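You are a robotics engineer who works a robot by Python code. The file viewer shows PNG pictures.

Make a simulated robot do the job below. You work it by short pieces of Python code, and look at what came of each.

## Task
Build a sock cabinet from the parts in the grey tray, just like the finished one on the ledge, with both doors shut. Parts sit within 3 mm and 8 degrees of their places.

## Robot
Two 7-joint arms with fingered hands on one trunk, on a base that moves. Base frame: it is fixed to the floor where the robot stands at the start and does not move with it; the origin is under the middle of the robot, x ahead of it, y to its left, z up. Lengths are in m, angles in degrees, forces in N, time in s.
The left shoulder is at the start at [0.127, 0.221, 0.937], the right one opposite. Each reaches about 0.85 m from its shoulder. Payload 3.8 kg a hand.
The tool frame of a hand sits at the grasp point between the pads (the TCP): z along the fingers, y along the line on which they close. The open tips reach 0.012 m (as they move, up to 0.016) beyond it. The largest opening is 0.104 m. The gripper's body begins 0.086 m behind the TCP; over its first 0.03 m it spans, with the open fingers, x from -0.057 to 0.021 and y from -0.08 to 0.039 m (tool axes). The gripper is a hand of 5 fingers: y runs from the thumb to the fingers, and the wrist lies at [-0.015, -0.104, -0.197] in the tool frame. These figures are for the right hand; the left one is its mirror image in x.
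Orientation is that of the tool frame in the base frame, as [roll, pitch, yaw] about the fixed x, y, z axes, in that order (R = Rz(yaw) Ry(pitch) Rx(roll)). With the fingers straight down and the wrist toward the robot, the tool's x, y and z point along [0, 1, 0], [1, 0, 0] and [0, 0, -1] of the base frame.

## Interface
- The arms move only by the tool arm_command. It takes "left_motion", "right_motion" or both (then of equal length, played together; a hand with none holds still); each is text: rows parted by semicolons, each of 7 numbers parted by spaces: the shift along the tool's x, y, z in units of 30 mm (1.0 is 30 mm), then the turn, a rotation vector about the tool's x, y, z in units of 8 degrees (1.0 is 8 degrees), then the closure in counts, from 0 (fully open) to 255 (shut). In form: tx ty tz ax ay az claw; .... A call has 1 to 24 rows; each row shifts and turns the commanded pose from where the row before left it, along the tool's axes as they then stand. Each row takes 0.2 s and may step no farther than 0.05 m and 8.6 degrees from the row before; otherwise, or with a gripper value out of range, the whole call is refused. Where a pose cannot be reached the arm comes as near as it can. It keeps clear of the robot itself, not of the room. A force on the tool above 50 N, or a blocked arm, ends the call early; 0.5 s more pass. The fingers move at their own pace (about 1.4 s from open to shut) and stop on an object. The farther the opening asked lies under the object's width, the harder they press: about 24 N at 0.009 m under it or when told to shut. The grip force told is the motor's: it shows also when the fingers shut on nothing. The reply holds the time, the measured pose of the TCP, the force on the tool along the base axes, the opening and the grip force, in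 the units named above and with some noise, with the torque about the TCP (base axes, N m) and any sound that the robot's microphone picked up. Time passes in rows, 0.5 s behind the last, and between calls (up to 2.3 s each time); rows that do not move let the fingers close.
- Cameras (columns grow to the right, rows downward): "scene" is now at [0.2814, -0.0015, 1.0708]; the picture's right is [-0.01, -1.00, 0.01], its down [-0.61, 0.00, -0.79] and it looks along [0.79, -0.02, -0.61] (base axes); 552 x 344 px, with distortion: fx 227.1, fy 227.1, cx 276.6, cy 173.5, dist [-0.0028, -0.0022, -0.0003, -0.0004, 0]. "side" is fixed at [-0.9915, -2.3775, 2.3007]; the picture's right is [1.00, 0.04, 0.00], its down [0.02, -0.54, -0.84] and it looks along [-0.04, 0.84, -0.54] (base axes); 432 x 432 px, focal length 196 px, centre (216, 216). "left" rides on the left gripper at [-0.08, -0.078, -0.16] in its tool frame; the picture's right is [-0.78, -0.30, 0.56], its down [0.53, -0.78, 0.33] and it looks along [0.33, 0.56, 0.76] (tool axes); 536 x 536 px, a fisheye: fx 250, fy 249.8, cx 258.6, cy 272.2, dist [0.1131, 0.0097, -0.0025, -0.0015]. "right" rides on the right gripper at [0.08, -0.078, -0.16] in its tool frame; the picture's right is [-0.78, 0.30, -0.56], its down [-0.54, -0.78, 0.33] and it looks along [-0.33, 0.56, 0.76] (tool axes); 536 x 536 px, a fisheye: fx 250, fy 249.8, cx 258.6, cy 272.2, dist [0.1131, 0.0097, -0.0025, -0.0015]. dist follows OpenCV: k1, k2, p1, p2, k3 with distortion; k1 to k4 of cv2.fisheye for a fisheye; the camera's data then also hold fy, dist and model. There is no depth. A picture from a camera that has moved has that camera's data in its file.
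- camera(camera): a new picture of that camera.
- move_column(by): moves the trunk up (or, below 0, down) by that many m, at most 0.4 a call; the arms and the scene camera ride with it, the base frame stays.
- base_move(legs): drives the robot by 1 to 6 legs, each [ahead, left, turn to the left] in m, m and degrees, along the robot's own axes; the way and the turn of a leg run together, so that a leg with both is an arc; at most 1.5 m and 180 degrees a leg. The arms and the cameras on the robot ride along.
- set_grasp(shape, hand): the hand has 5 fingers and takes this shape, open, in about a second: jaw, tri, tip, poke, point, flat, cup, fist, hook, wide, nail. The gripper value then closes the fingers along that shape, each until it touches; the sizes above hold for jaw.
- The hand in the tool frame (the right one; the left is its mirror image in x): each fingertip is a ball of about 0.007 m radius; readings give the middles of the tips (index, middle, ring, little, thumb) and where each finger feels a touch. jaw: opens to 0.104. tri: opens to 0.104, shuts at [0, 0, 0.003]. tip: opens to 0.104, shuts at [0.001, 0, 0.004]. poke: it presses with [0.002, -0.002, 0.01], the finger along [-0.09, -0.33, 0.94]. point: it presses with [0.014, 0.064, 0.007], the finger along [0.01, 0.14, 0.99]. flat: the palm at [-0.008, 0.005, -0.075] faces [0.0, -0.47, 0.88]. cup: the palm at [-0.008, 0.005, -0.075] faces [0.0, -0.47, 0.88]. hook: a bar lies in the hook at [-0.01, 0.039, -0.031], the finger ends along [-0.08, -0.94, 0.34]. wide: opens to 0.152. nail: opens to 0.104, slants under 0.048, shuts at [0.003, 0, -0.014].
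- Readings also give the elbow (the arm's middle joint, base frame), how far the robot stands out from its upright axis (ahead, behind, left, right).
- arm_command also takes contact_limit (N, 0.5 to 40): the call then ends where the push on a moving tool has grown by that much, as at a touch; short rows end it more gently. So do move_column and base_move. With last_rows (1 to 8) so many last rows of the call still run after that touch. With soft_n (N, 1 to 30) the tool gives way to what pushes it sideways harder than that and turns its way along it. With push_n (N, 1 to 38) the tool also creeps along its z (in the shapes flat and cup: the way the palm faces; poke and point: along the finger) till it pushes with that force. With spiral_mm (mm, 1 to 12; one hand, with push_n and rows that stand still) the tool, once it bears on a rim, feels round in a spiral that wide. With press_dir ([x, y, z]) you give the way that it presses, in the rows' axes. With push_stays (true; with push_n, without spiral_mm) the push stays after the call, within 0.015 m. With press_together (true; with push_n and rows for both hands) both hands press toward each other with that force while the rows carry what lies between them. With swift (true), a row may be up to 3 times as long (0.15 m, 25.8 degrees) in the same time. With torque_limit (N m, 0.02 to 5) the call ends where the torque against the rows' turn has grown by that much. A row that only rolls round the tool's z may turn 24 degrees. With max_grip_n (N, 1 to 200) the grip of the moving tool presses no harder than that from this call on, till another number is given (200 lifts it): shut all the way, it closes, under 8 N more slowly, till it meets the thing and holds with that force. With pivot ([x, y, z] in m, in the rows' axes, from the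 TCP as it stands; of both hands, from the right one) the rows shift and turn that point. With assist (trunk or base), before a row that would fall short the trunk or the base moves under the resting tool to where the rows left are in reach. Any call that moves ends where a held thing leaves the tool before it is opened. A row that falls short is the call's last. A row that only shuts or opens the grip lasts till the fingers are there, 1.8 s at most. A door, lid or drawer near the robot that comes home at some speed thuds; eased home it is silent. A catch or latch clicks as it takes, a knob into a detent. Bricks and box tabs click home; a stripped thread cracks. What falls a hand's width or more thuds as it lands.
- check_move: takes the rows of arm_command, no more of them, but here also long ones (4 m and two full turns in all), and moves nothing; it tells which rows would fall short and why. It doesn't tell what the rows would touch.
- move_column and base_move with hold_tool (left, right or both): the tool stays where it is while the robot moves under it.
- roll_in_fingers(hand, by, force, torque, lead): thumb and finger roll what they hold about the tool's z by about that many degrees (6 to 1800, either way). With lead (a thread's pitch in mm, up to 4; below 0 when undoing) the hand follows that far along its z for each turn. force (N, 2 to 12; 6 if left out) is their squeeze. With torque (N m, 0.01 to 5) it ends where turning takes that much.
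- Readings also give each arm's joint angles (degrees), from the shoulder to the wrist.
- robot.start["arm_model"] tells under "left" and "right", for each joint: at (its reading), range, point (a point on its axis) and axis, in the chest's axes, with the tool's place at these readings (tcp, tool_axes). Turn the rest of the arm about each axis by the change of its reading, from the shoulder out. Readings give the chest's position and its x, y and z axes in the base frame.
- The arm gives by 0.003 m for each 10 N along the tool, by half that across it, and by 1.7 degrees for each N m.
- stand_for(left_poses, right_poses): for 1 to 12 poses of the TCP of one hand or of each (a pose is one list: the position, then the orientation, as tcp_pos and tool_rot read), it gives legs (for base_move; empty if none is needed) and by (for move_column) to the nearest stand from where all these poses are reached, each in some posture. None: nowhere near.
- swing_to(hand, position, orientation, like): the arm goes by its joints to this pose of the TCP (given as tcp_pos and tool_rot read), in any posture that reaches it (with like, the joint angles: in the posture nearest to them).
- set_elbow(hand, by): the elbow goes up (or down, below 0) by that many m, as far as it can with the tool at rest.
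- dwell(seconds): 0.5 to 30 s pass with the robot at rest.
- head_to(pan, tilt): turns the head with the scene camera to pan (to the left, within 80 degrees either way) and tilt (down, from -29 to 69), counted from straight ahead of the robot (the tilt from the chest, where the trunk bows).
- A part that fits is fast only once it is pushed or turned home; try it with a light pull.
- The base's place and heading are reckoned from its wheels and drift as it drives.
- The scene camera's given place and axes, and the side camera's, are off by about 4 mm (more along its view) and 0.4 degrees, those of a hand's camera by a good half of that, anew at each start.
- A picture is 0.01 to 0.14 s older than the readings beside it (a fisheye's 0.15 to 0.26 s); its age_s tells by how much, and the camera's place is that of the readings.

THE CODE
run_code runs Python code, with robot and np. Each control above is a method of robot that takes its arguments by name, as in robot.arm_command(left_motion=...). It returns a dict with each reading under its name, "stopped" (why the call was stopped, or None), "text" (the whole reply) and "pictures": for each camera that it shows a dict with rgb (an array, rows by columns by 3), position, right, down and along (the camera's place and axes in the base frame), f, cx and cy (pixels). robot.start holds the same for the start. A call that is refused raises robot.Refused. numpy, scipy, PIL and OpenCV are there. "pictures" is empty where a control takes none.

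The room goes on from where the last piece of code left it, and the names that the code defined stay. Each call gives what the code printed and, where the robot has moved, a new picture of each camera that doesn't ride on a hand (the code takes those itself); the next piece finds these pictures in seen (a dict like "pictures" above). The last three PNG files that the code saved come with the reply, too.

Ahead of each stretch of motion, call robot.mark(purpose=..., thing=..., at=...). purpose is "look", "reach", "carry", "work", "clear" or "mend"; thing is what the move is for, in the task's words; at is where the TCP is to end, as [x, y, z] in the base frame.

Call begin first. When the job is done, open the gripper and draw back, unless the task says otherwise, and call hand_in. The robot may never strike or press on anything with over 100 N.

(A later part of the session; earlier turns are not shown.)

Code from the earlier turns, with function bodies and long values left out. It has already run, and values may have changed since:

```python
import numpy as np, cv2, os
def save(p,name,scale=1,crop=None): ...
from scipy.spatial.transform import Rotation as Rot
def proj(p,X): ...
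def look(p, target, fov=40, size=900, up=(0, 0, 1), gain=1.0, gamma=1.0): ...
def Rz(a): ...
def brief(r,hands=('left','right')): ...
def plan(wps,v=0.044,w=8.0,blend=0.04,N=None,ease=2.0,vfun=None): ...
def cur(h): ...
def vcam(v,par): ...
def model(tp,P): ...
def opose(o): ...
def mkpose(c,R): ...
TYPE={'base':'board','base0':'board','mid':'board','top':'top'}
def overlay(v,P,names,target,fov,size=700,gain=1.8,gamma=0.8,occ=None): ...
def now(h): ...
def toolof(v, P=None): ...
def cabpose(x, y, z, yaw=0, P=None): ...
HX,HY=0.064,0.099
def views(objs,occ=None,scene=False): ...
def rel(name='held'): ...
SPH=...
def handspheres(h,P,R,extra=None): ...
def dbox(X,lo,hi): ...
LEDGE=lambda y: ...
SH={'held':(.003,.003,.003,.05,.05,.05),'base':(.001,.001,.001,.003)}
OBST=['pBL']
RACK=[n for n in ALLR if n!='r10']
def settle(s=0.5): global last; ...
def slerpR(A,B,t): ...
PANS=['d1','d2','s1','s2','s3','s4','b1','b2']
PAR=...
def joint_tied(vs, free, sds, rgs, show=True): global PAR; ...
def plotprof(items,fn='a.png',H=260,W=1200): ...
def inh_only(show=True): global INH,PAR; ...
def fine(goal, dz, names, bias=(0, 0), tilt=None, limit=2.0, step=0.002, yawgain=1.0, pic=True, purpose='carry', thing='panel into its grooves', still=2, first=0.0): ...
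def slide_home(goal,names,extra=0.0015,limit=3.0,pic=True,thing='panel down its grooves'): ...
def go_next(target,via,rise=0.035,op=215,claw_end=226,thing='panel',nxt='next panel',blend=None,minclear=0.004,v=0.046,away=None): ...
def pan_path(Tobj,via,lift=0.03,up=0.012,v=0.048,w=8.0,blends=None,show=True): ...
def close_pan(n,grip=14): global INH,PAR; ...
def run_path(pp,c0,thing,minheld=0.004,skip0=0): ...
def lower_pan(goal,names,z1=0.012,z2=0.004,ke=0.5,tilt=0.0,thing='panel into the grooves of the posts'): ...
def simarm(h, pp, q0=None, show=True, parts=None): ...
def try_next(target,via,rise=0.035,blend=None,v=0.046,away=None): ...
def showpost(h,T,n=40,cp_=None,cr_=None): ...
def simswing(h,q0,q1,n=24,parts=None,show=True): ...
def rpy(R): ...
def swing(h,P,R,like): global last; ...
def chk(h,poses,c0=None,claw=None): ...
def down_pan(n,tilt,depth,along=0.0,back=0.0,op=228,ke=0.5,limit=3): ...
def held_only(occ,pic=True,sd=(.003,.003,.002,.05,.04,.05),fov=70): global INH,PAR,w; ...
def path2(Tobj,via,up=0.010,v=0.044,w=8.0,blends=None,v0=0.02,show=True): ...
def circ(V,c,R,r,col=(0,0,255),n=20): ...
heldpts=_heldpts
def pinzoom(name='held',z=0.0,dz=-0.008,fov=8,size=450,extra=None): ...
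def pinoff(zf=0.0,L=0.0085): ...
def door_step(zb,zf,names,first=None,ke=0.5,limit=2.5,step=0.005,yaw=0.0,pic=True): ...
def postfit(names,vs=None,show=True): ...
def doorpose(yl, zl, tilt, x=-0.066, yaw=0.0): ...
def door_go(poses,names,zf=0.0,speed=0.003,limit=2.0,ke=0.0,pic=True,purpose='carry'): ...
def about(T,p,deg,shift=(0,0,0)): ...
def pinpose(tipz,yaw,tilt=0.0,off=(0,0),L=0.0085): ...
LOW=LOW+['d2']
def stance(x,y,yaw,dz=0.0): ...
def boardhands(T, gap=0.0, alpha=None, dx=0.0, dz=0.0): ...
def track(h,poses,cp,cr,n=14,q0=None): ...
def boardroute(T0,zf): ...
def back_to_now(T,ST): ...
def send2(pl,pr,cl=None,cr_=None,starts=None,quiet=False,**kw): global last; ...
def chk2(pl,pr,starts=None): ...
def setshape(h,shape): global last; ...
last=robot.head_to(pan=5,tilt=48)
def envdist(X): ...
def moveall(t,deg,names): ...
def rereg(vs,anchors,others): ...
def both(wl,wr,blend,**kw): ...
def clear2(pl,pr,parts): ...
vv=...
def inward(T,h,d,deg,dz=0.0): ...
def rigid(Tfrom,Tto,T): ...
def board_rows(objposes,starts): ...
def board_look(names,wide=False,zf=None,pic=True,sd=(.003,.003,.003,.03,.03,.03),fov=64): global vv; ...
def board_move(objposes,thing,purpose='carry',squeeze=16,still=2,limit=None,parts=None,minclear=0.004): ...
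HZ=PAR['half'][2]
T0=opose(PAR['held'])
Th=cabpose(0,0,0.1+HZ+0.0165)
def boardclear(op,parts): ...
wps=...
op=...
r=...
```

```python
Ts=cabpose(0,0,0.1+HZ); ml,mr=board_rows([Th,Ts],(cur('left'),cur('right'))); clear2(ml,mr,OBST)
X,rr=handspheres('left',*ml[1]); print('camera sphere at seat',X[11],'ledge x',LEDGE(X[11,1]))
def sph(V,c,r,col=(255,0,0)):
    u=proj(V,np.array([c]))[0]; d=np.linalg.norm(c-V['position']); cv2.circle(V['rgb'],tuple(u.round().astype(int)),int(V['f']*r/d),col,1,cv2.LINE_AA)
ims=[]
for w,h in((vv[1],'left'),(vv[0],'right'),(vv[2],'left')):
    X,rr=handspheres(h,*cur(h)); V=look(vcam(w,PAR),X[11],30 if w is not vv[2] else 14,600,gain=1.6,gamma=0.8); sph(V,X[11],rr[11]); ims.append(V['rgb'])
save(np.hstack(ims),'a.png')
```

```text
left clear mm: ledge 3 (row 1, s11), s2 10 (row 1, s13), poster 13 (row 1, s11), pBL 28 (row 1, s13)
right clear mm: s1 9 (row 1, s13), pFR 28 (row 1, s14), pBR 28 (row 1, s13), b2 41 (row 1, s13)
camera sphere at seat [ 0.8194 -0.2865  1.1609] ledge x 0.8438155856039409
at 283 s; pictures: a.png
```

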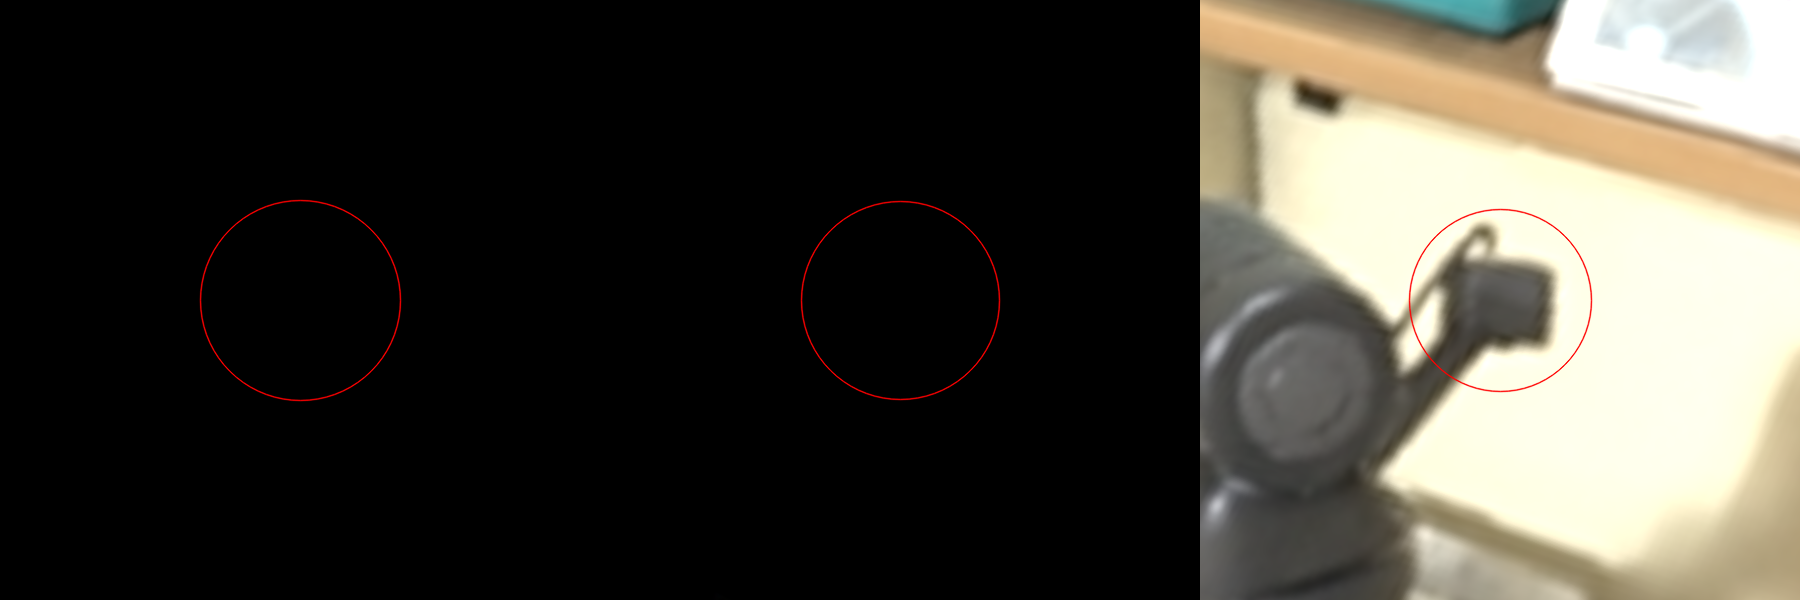

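```python
SPH[11,3]=0.019
r=board_move(op,'middle board onto the lower posts',minclear=0.012)
if r: o=board_look(LOW,wide=True,zf=0.0)
```

```text
left clear mm: ledge 19 (row 17, s11), s2 22 (row 17, s13), poster 27 (row 17, s11), d1 28 (row 0, s7)
right clear mm: s1 21 (row 17, s13), pFL 27 (row 8, s14), ledge 30 (row 1, s11), s2 32 (row 8, s13)
t=290.4 stopped=None
L pos [0.7204, -0.329, 1.0049] rot [-135.8, -1.2, 174.6] F [1.3, 4.9, 17.9] T [0.81, -0.18, 0.0] w 0.0957 gf 0.1 q [61.4, 23.1, -56.2, 101.1, 68.1, -107.3, 150.1] elbow [0.5592, -0.0019, 1.1042]
R pos [0.6959, -0.4817, 1.0053] rot [-136.7, 1.2, -13.9] F [0.5, -0.6, 20.6] T [-0.7, 0.11, -0.03] w 0.1031 gf 0.2 q [95.2, 64.9, -95.2, 120.3, -87.5, 81.1, -20.9] elbow [0.4637, -0.7909, 1.2397]
left_mean force: [1.6, 5.05, 17.4]
left_touch: [[-0.0068, 0.0556, 0.0088], [0.012, 0.0572, 0.0084], -, -, -]
right_mean force: [0.2, -1.95, 18.39]
right_touch: [[0.005, 0.0546, 0.009], [-0.0113, 0.0557, 0.0087], -, -, -]
left joints allow a turn about the tool's z of: [120.0, -30.0]
right joints allow a turn about the tool's z of: [360.0, -200.0]
stops so far: 2
  hands off their aim by [-1.5  1.7  8.7]
held [ 0.6926 -0.4037  0.952 ] [-10.06  -0.75  -0.26] moved [ -0.5   0.1 -12.2] sd [0.53 0.55 0.56]
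base [ 0.6955 -0.4061  0.8178] [-10.12] moved [ 1.  -0.5  0.2] sd [0.56 0.56 0.71]
  view left [ 0.9  2.3 -1.8 -3.1  1.1 -0.5] [('held', 112, 0.18), ('base', 16, 0.39), ('pBL', 15, 0.11), ('s2', 16, 0.24), ('b2', 31, 0.07)]
  view right [-0.4  2.   2.  -1.  -0.2 -0.9] [('held', 93, 0.33), ('base', 47, 0.33), ('pBR', 18, 0.57), ('pBL', 14, 0.74), ('s1', 19, 0.19), ('b2', 30, 0.11)]
  view scene [-0.3 -0.2 -0.1  0.3 -0.   1.5] [('held', 139, 0.38), ('base', 50, 0.2), ('pFR', 44, 0.19), ('pFL', 32, 0.31), ('d2', 27, 0.55)]
  left tips on the board [[17.0, 110.8, 16.8], [-0.8, 115.8, 11.7], [-16.8, 116.0, 15.5]]
  right tips on the board [[17.3, -108.0, 11.0], [1.3, -113.8, 6.2], [-15.7, -115.6, 10.7]]
holes off their tenons mm (FL,FR,BL,BR): [[-3.3, 1.6, 11.2], [-3.1, 1.6, 13.8], [-3.3, 1.8, 11.8], [-3.1, 1.8, 14.4]] rot [-0.75 -0.26  0.06]
at 292 s; pictures: scene, side, a.png
```

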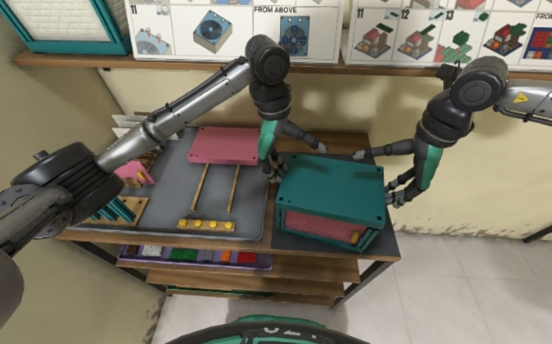

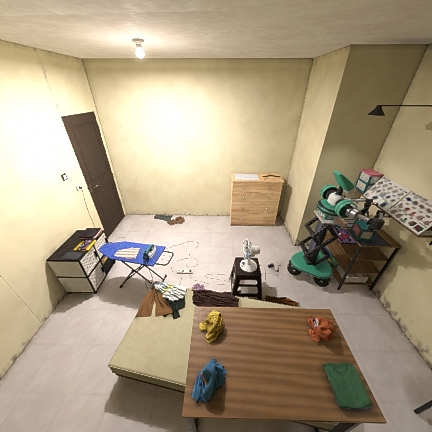

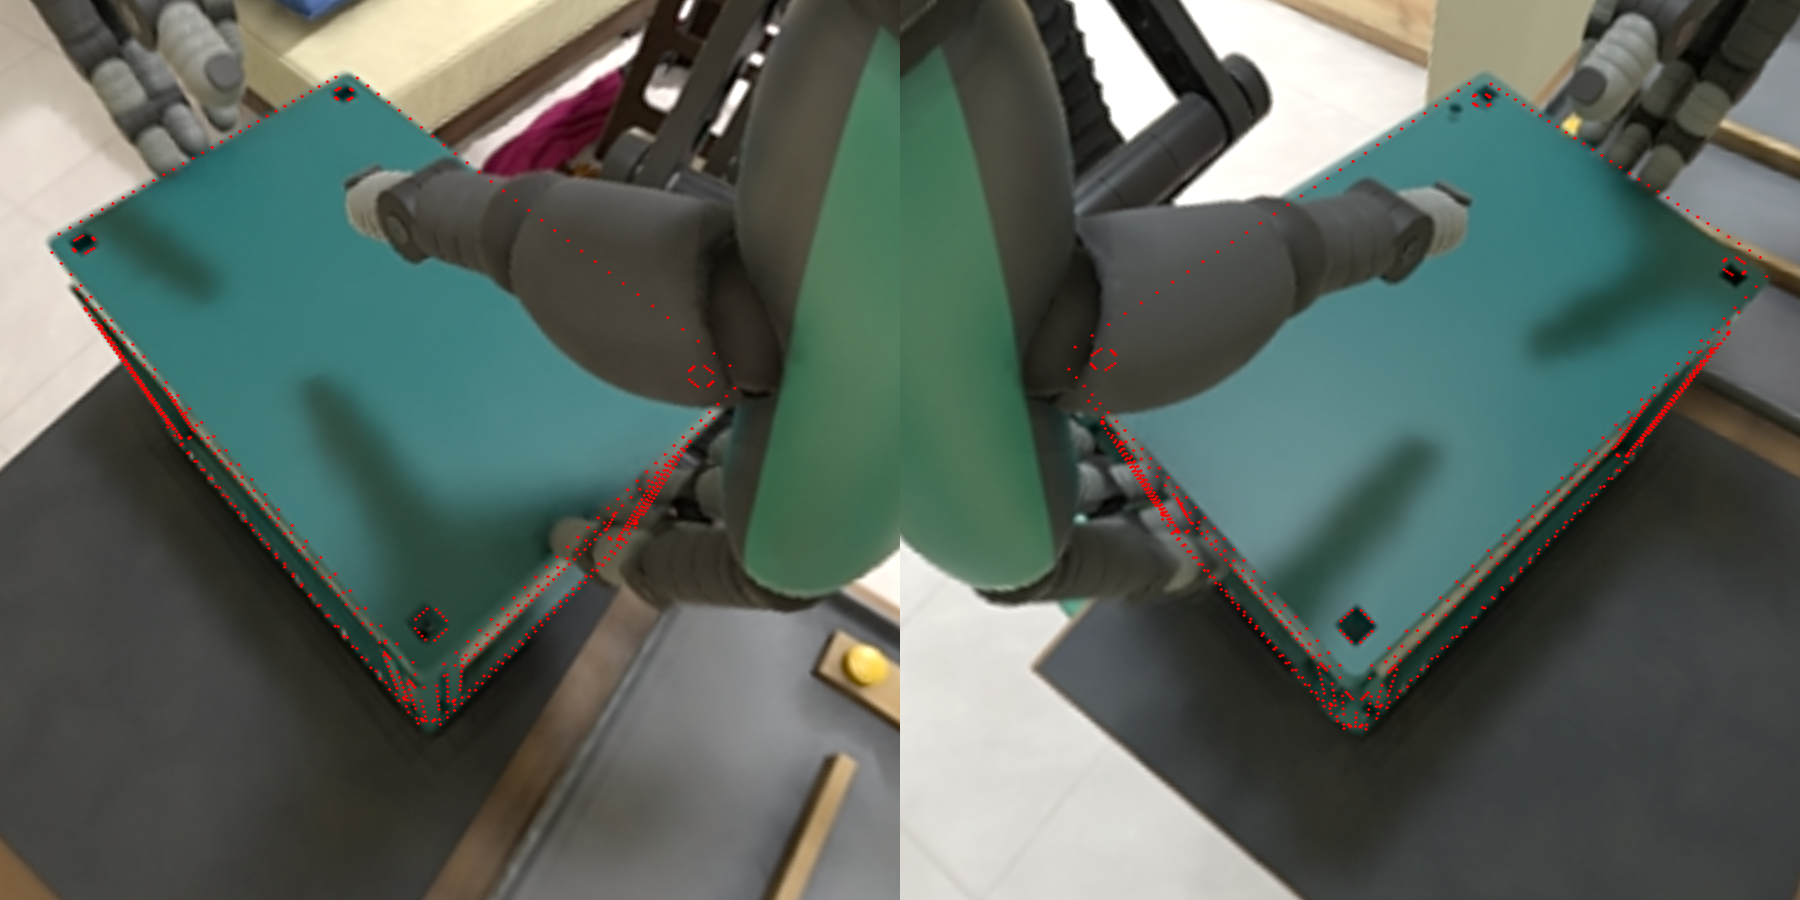

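```python
print(last['text'])
c=cabpose(0,0,0.07)[0]
A=look(vcam(vv[2],PAR),c,34,900,gain=1.7,gamma=0.8)['rgb']; B=overlay(vv[2],PAR,['held']+LOW,c,34,900,gain=1.7,occ=vv[2]['occ'])
cb=lambda s:cabpose(HX,s*HY,0.08)[0]
C=[look(vcam(vv[i],PAR),cb(s),24,900,gain=2.2,gamma=0.75)['rgb'] for i,s in((0,1),(1,-1))]
save(np.vstack([np.hstack([A,B]),np.hstack(C)]),'a.png')
```

```text
time_s: 290.4
left_tcp_pos: [0.7204, -0.329, 1.0049]
left_tool_rot: [-135.8, -1.2, 174.6]
left_ft_force: [1.3, 4.9, 17.9]
left_mean force: [1.6, 5.05, 17.4]
left_ft_torque: [0.81, -0.18, 0.0]
left_grip_width: 0.0957
left_grip_force: 0.1
left_shape: jaw
left_fingertips: [[-0.0061, 0.0528, 0.004], [0.0111, 0.0613, 0.0036], [0.0271, 0.0601, 0.0001], [0.0421, 0.0576, -0.0188], [0.0003, -0.0597, 0.0009]]
left_touch: [[-0.0068, 0.0556, 0.0088], [0.012, 0.0572, 0.0084], -, -, -]
left_joint angles: [61.4, 23.1, -56.2, 101.1, 68.1, -107.3, 150.1]
left_elbow: [0.5592, -0.0019, 1.1042]
right_tcp_pos: [0.6959, -0.4817, 1.0053]
right_tool_rot: [-136.7, 1.2, -13.9]
right_ft_force: [0.5, -0.6, 20.6]
right_mean force: [0.2, -1.95, 18.39]
right_ft_torque: [-0.7, 0.11, -0.03]
right_grip_width: 0.1031
right_grip_force: 0.2
right_shape: jaw
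right_fingertips: [[0.0048, 0.0516, 0.0055], [-0.0106, 0.0602, 0.0045], [-0.0276, 0.0595, -0.0004], [-0.0434, 0.0566, -0.019], [0.0007, -0.0597, 0.0021]]
right_touch: [[0.005, 0.0546, 0.009], [-0.0113, 0.0557, 0.0087], -, -, -]
right_joint angles: [95.2, 64.9, -95.2, 120.3, -87.5, 81.1, -20.9]
right_elbow: [0.4637, -0.7909, 1.2397]
left joints allow a turn about the tool's z of: [120.0, -30.0]
right joints allow a turn about the tool's z of: [360.0, -200.0]
trunk travel left (down, up): [-0.31, 0.146]
robot x, y, heading: [0.2881, -0.3165, 0.2]
stands out: [0.478, 0.37, 0.387, 0.539]
chest position: [0.2709, -0.3166, 1.2397]
chest axes: [[0.9985, 0.0002, -0.0547], [-0.0003, 1.0, -0.0014], [0.0547, 0.0015, 0.9985]]
head pan, tilt: [4.9, 48.0]
stops so far: 2
at 292 s; pictures: a.png
```

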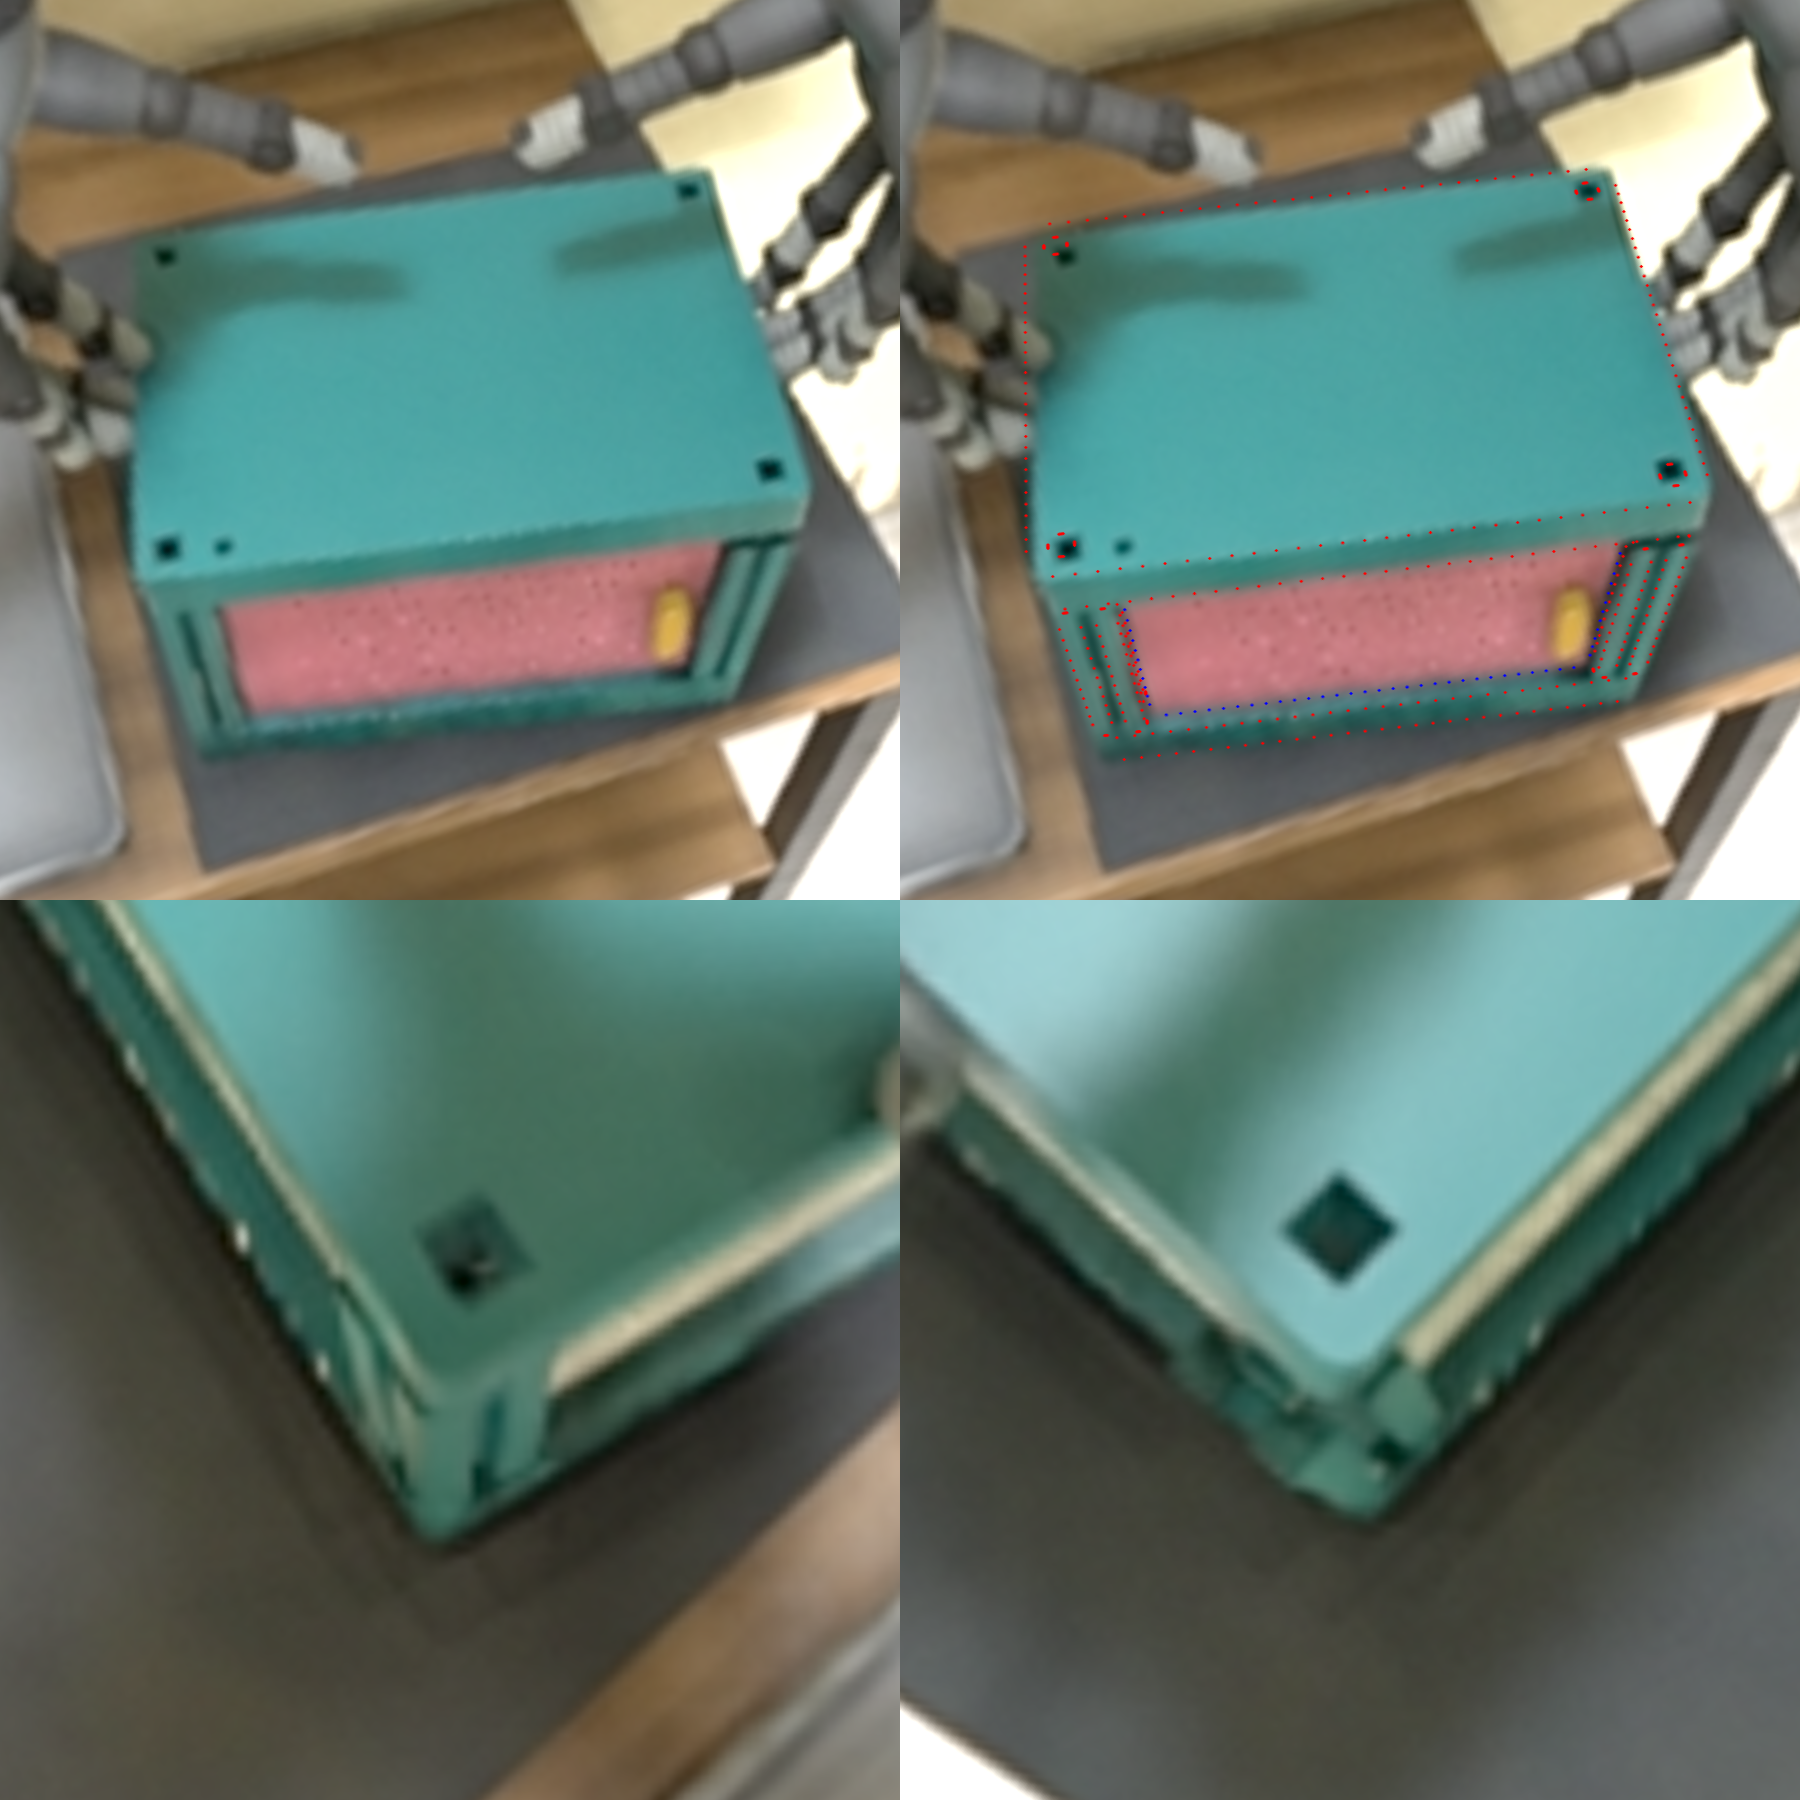

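```python
from scipy.optimize import least_squares
c,Ro=opose(PAR['held'])
Vs=[look(vcam(vv[0],PAR),c+Ro@[0.01,0.05,-0.02],64,900),look(vcam(vv[1],PAR),c+Ro@[0.01,-0.05,-0.02],64,900),look(vcam(vv[2],PAR),cabpose(0,0,0.07)[0],34,900)]
HL={'BL':(1,1),'BR':(1,-1),'FL':(-1,1),'FR':(-1,-1)}
clk=[{'BL':(428,626),'BR':(84,243),'FR':(345,94)},{'BR':(456,625),'BL':(834,274),'FL':(585,94)},{'BL':(165,257),'BR':(688,191),'FR':(769,469),'FL':(168,548)}]
def res(o):
    c,R=opose(o); return np.concatenate([(proj(V,np.array([c+R@[HL[k][0]*HX,HL[k][1]*HY,HZ]]))[0]-u)*wt for V,d,wt in zip(Vs,clk,(1,1,0.4)) for k,u in d.items()])
s=least_squares(res,PAR['held'],x_scale=[.001]*3+[.01]*3); print(s.x,np.degrees(s.x[3:]),res(s.x).round(1))
PAR['held']=s.x
o=board_look(LOW,zf=0.0,sd=(.002,.002,.002,.02,.02,.02),pic=False)
c=cabpose(0,0,0.07)[0]
B=overlay(vv[2],PAR,['held']+LOW,c,34,900,gain=1.7,occ=vv[2]['occ'])
C=[overlay(vv[i],PAR,['held']+LOW,cb(s_),24,900,gain=2.2,gamma=0.75,occ=vv[i]['occ']) for i,s_ in((0,1),(1,-1))]
D=look(vcam(vv[2],PAR),cabpose(-HX,-HY,0.08)[0],12,900,gain=2.0,gamma=0.8)['rgb']
save(np.vstack([np.hstack([B,D]),np.hstack(C)]),'a.png')
```

```text
[ 0.6928 -0.4036  0.9521 -0.1819 -0.0181  0.0185] [-10.4203  -1.0366   1.0597] [-0.5  0.   1.7  2.3 -1.  -3.5 -0.7  0.2 -1.4 -2.9 -0.6  4.8 -3.1 -4.  -0.6  0.8  0.6  0.7 -3.5 -3.3]
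held [ 0.6936 -0.4038  0.9517] [-10.31  -3.54  -0.24] moved [ 0.8 -0.2 -0.4] sd [0.52 0.54 0.53]
base [ 0.696  -0.4064  0.818 ] [-10.16] moved [ 0.5 -0.3  0.2] sd [0.55 0.56 0.71]
  view left [ 0.6  0.2 -0.2 -1.3 -1.3 -0.2] [('held', 127, 0.25), ('base', 26, 0.57), ('b2', 27, 0.13)]
  view right [-0.2  0.8  1.4  0.5  0.3 -1.6] [('held', 117, 0.14), ('base', 50, 0.45), ('pBR', 20, 0.2), ('pBL', 13, 0.45), ('s1', 18, 0.08), ('b2', 29, 0.13)]
  view scene [ 0.2  0.  -1.   1.1  1.1  1.3] [('held', 152, 0.21), ('base', 51, 0.26), ('pFR', 25, 0.32), ('pFL', 21, 0.34), ('d2', 30, 0.46)]
  left tips on the board [[15.5, 112.2, 20.6], [-2.4, 117.4, 15.8], [-18.4, 117.3, 19.5]]
  right tips on the board [[17.4, -109.9, 6.3], [1.5, -115.6, 1.1], [-15.5, -117.7, 5.5]]
holes off their tenons mm (FL,FR,BL,BR): [[-2.5, 1.4, 5.8], [-3.1, 1.8, 18.1], [-2.5, 1.1, 6.4], [-3.1, 1.4, 18.6]] rot [-3.54 -0.24 -0.16]
at 296 s; pictures: a.png
```

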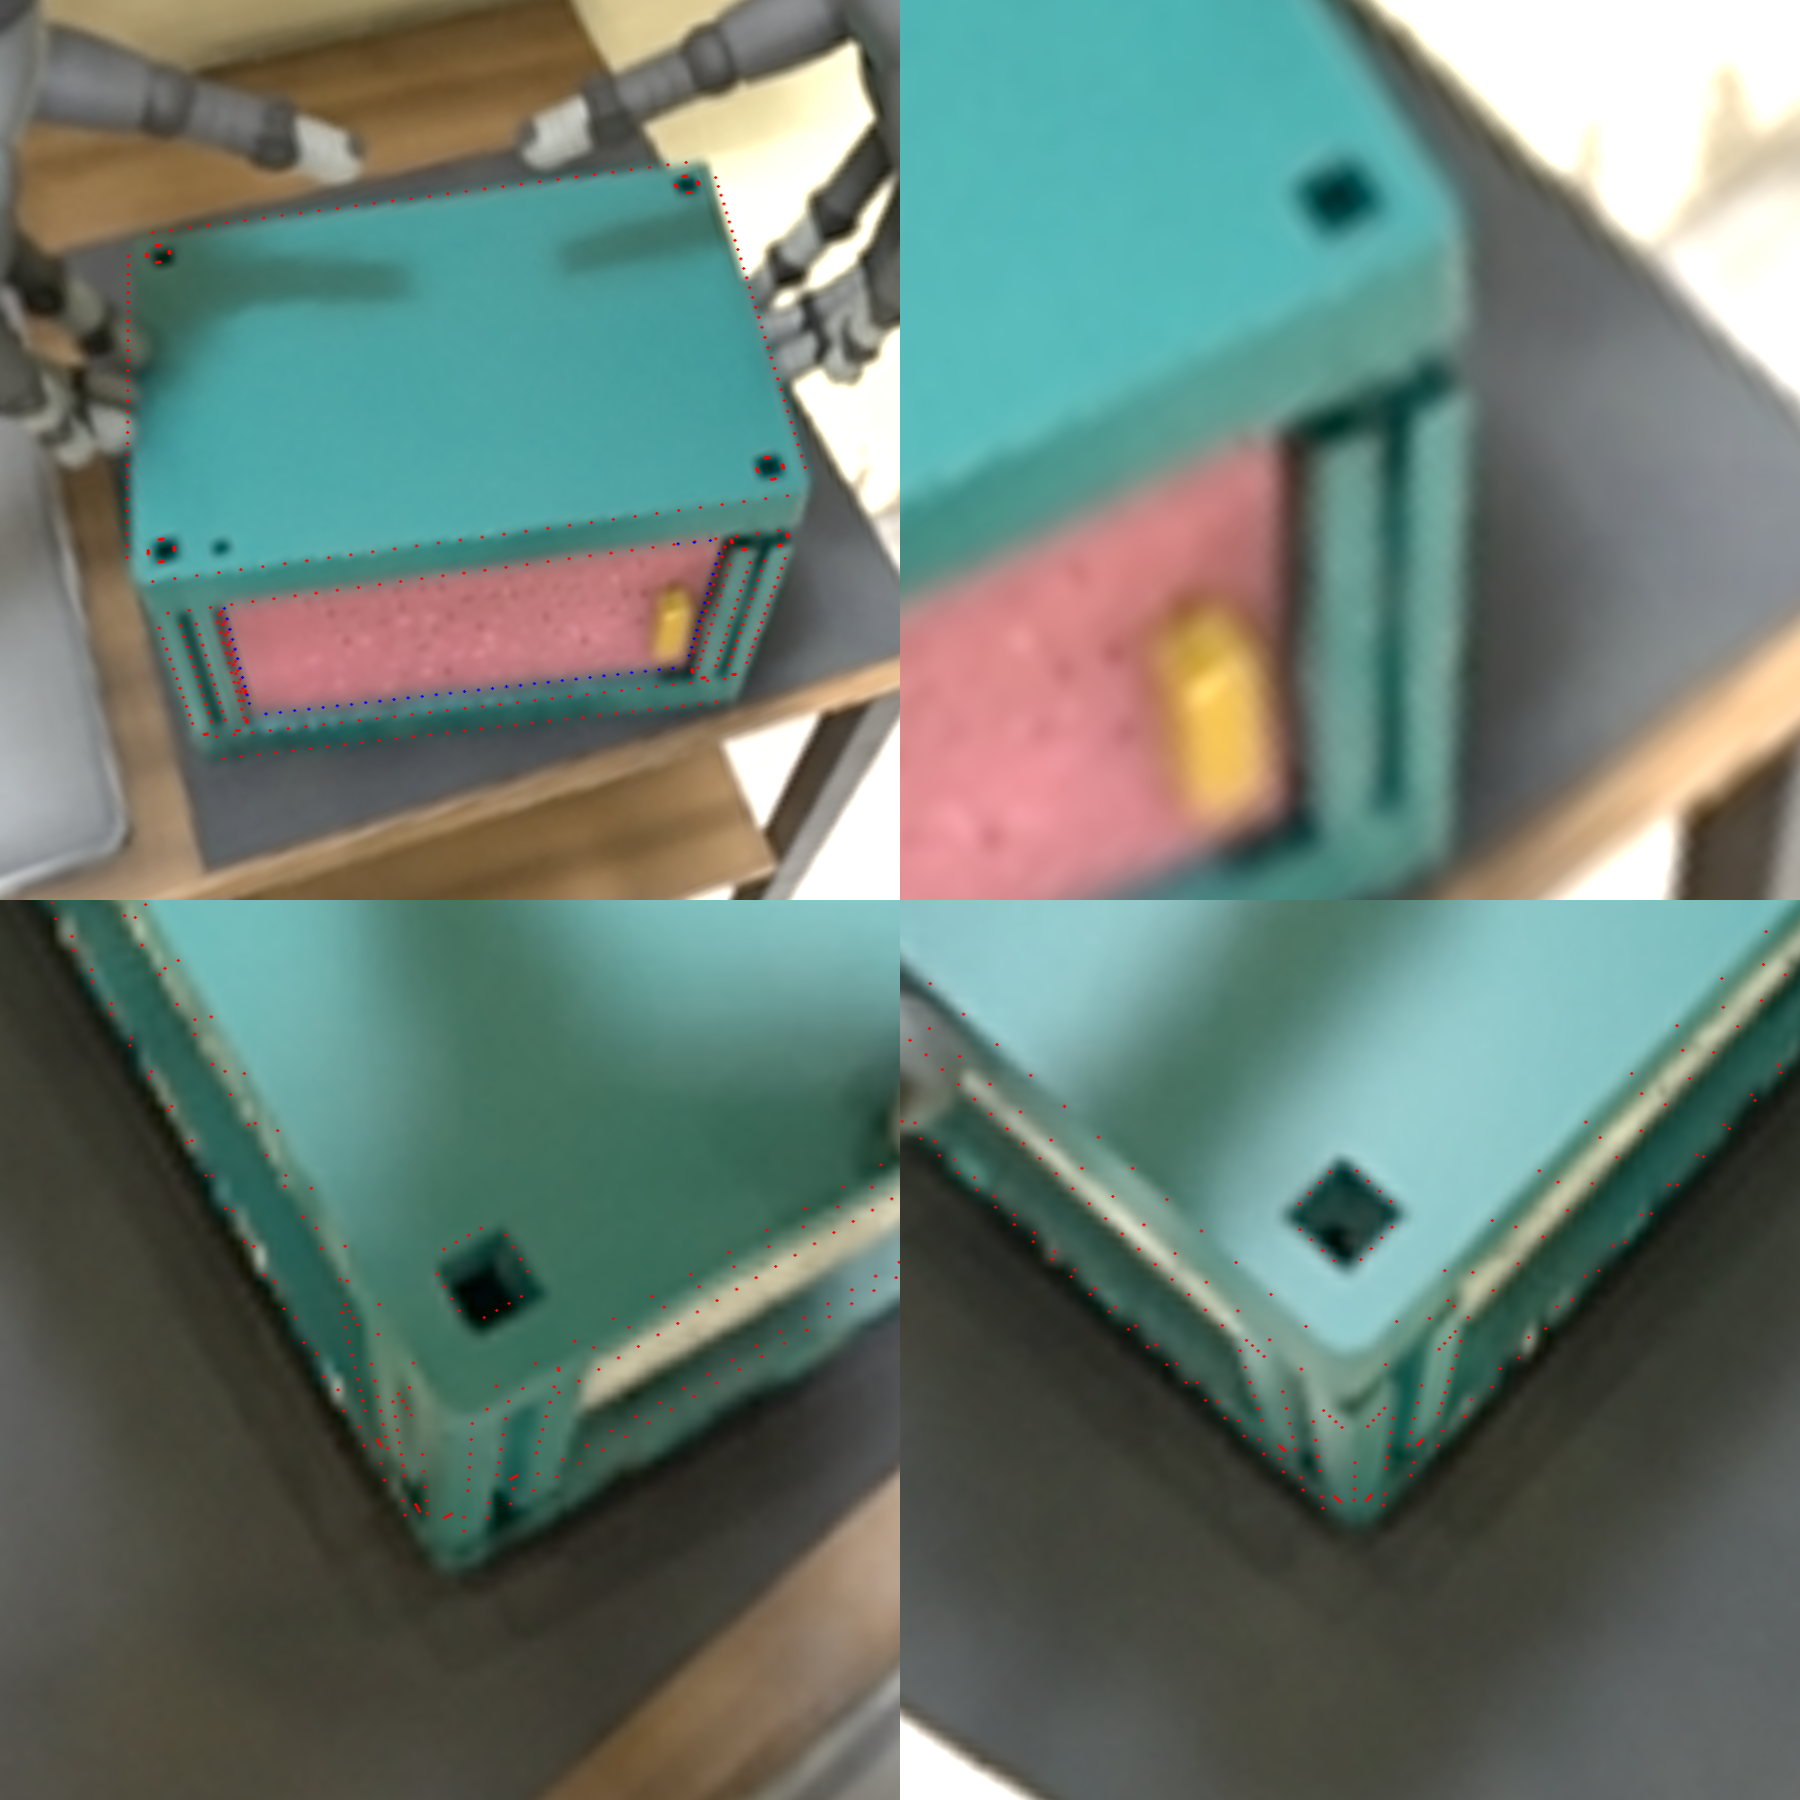

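```python
settle(0.5); brief(last); print([l for l in last['text'].split('\n') if 'fingertips' in l]); print('cmd',now('left')[0],now('right')[0])
o=board_look(LOW,zf=0.0,wide=True,sd=(.003,.003,.004,.02,.04,.03),pic=False)
def board_pics():
    c=cabpose(0,0,PAR['held'][2]-0.828-0.05)[0]; zc=PAR['held'][2]-0.828-0.04; nm=['held']+[k for k in vv[2]['objs'] if k!='held']
    B=overlay(vv[2],PAR,nm,c,34,900,gain=1.7,occ=vv[2]['occ']); D=look(vcam(vv[2],PAR),c,34,900,gain=1.7,gamma=0.8)['rgb']
    C=[overlay(vv[i],PAR,nm,cabpose(HX,s_*HY,zc)[0],30,900,gain=2.2,gamma=0.75,occ=vv[i]['occ']) for i,s_ in((0,1),(1,-1))]
    save(np.vstack([np.hstack([B,D]),np.hstack(C)]),'a.png')
board_pics()
```

```text
t=298.2 stopped=None
L pos [0.7208, -0.3316, 0.9977] rot [-135.5, -2.0, 174.5] F [0.4, 7.4, 3.3] T [0.46, -0.04, -0.1] w 0.0957 gf 0.1 q [60.7, 23.3, -56.4, 100.9, 68.2, -106.8, 149.7] elbow [0.5575, -0.0028, 1.1009]
R pos [0.6966, -0.4829, 0.9957] rot [-136.3, 1.9, -14.1] F [-0.6, -7.3, -1.3] T [-0.28, 0.04, 0.02] w 0.1006 gf 0.1 q [94.4, 65.1, -95.7, 120.2, -87.7, 80.3, -21.2] elbow [0.4607, -0.7922, 1.2385]
left_mean force: [0.86, 7.41, 2.68]
left_touch: [-, [0.0118, 0.0591, 0.0094], -, -, -]
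right_mean force: [-1.21, -6.83, -0.78]
right_touch: [[0.0056, 0.0512, 0.0072], -, -, -, -]
stops so far: 2
['left_fingertips: [[-0.006, 0.0592, 0.0038], [0.0109, 0.0589, 0.0038], [0.0266, 0.059, 0.0006], [0.0421, 0.0576, -0.0188], [-0.0003, -0.06, 0.0012]]', 'right_fingertips: [[0.006, 0.054, 0.0036], [-0.0107, 0.0597, 0.003], [-0.0276, 0.0595, -0.0004], [-0.0434, 0.0566, -0.019], [0.0007, -0.0597, 0.0021]]']
cmd [ 0.7204 -0.3344  0.9975] [ 0.6966 -0.4797  0.9974]
held [ 0.6952 -0.4044  0.948 ] [-10.04  -3.89  -0.17] moved [ 1.6 -0.6 -3.7] sd [0.53 0.54 0.53]
base [ 0.6957 -0.4059  0.8174] [-10.11] moved [-0.3  0.5 -0.6] sd [0.55 0.55 0.68]
  view left [ 1.   0.2 -0.1 -1.3 -0.4  1.2] [('held', 120, 0.12), ('base', 27, 0.46), ('pBR', 6, 0.38), ('pBL', 11, 0.44), ('s2', 17, 0.12), ('b2', 16, 0.14)]
  view right [-0.   0.6 -0.9 -0.2  0.1 -1.7] [('held', 122, 0.13), ('base', 57, 0.43), ('pBR', 31, 0.28), ('pBL', 17, 0.36), ('s1', 24, 0.17), ('b2', 30, 0.12)]
  view scene [-0.1  0.5 -0.4  0.2  0.2  0.6] [('held', 154, 0.12), ('base', 50, 0.28), ('pFR', 41, 0.3), ('pFL', 18, 0.21), ('d2', 34, 0.32)]
  left tips on the board [[14.5, 114.5, 13.1], [-2.4, 112.9, 13.8], [-18.1, 113.8, 16.7]]
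  right tips on the board [[17.2, -113.7, 0.9], [0.1, -116.8, -2.2], [-16.8, -118.1, 0.9]]
holes off their tenons mm (FL,FR,BL,BR): [[-0.8, 0.3, 2.3], [-0.6, 0.8, 15.7], [-0.8, 0.5, 2.7], [-0.6, 0.9, 16.1]] rot [-3.89 -0.17  0.07]
at 301 s; pictures: scene, side, a.png
```

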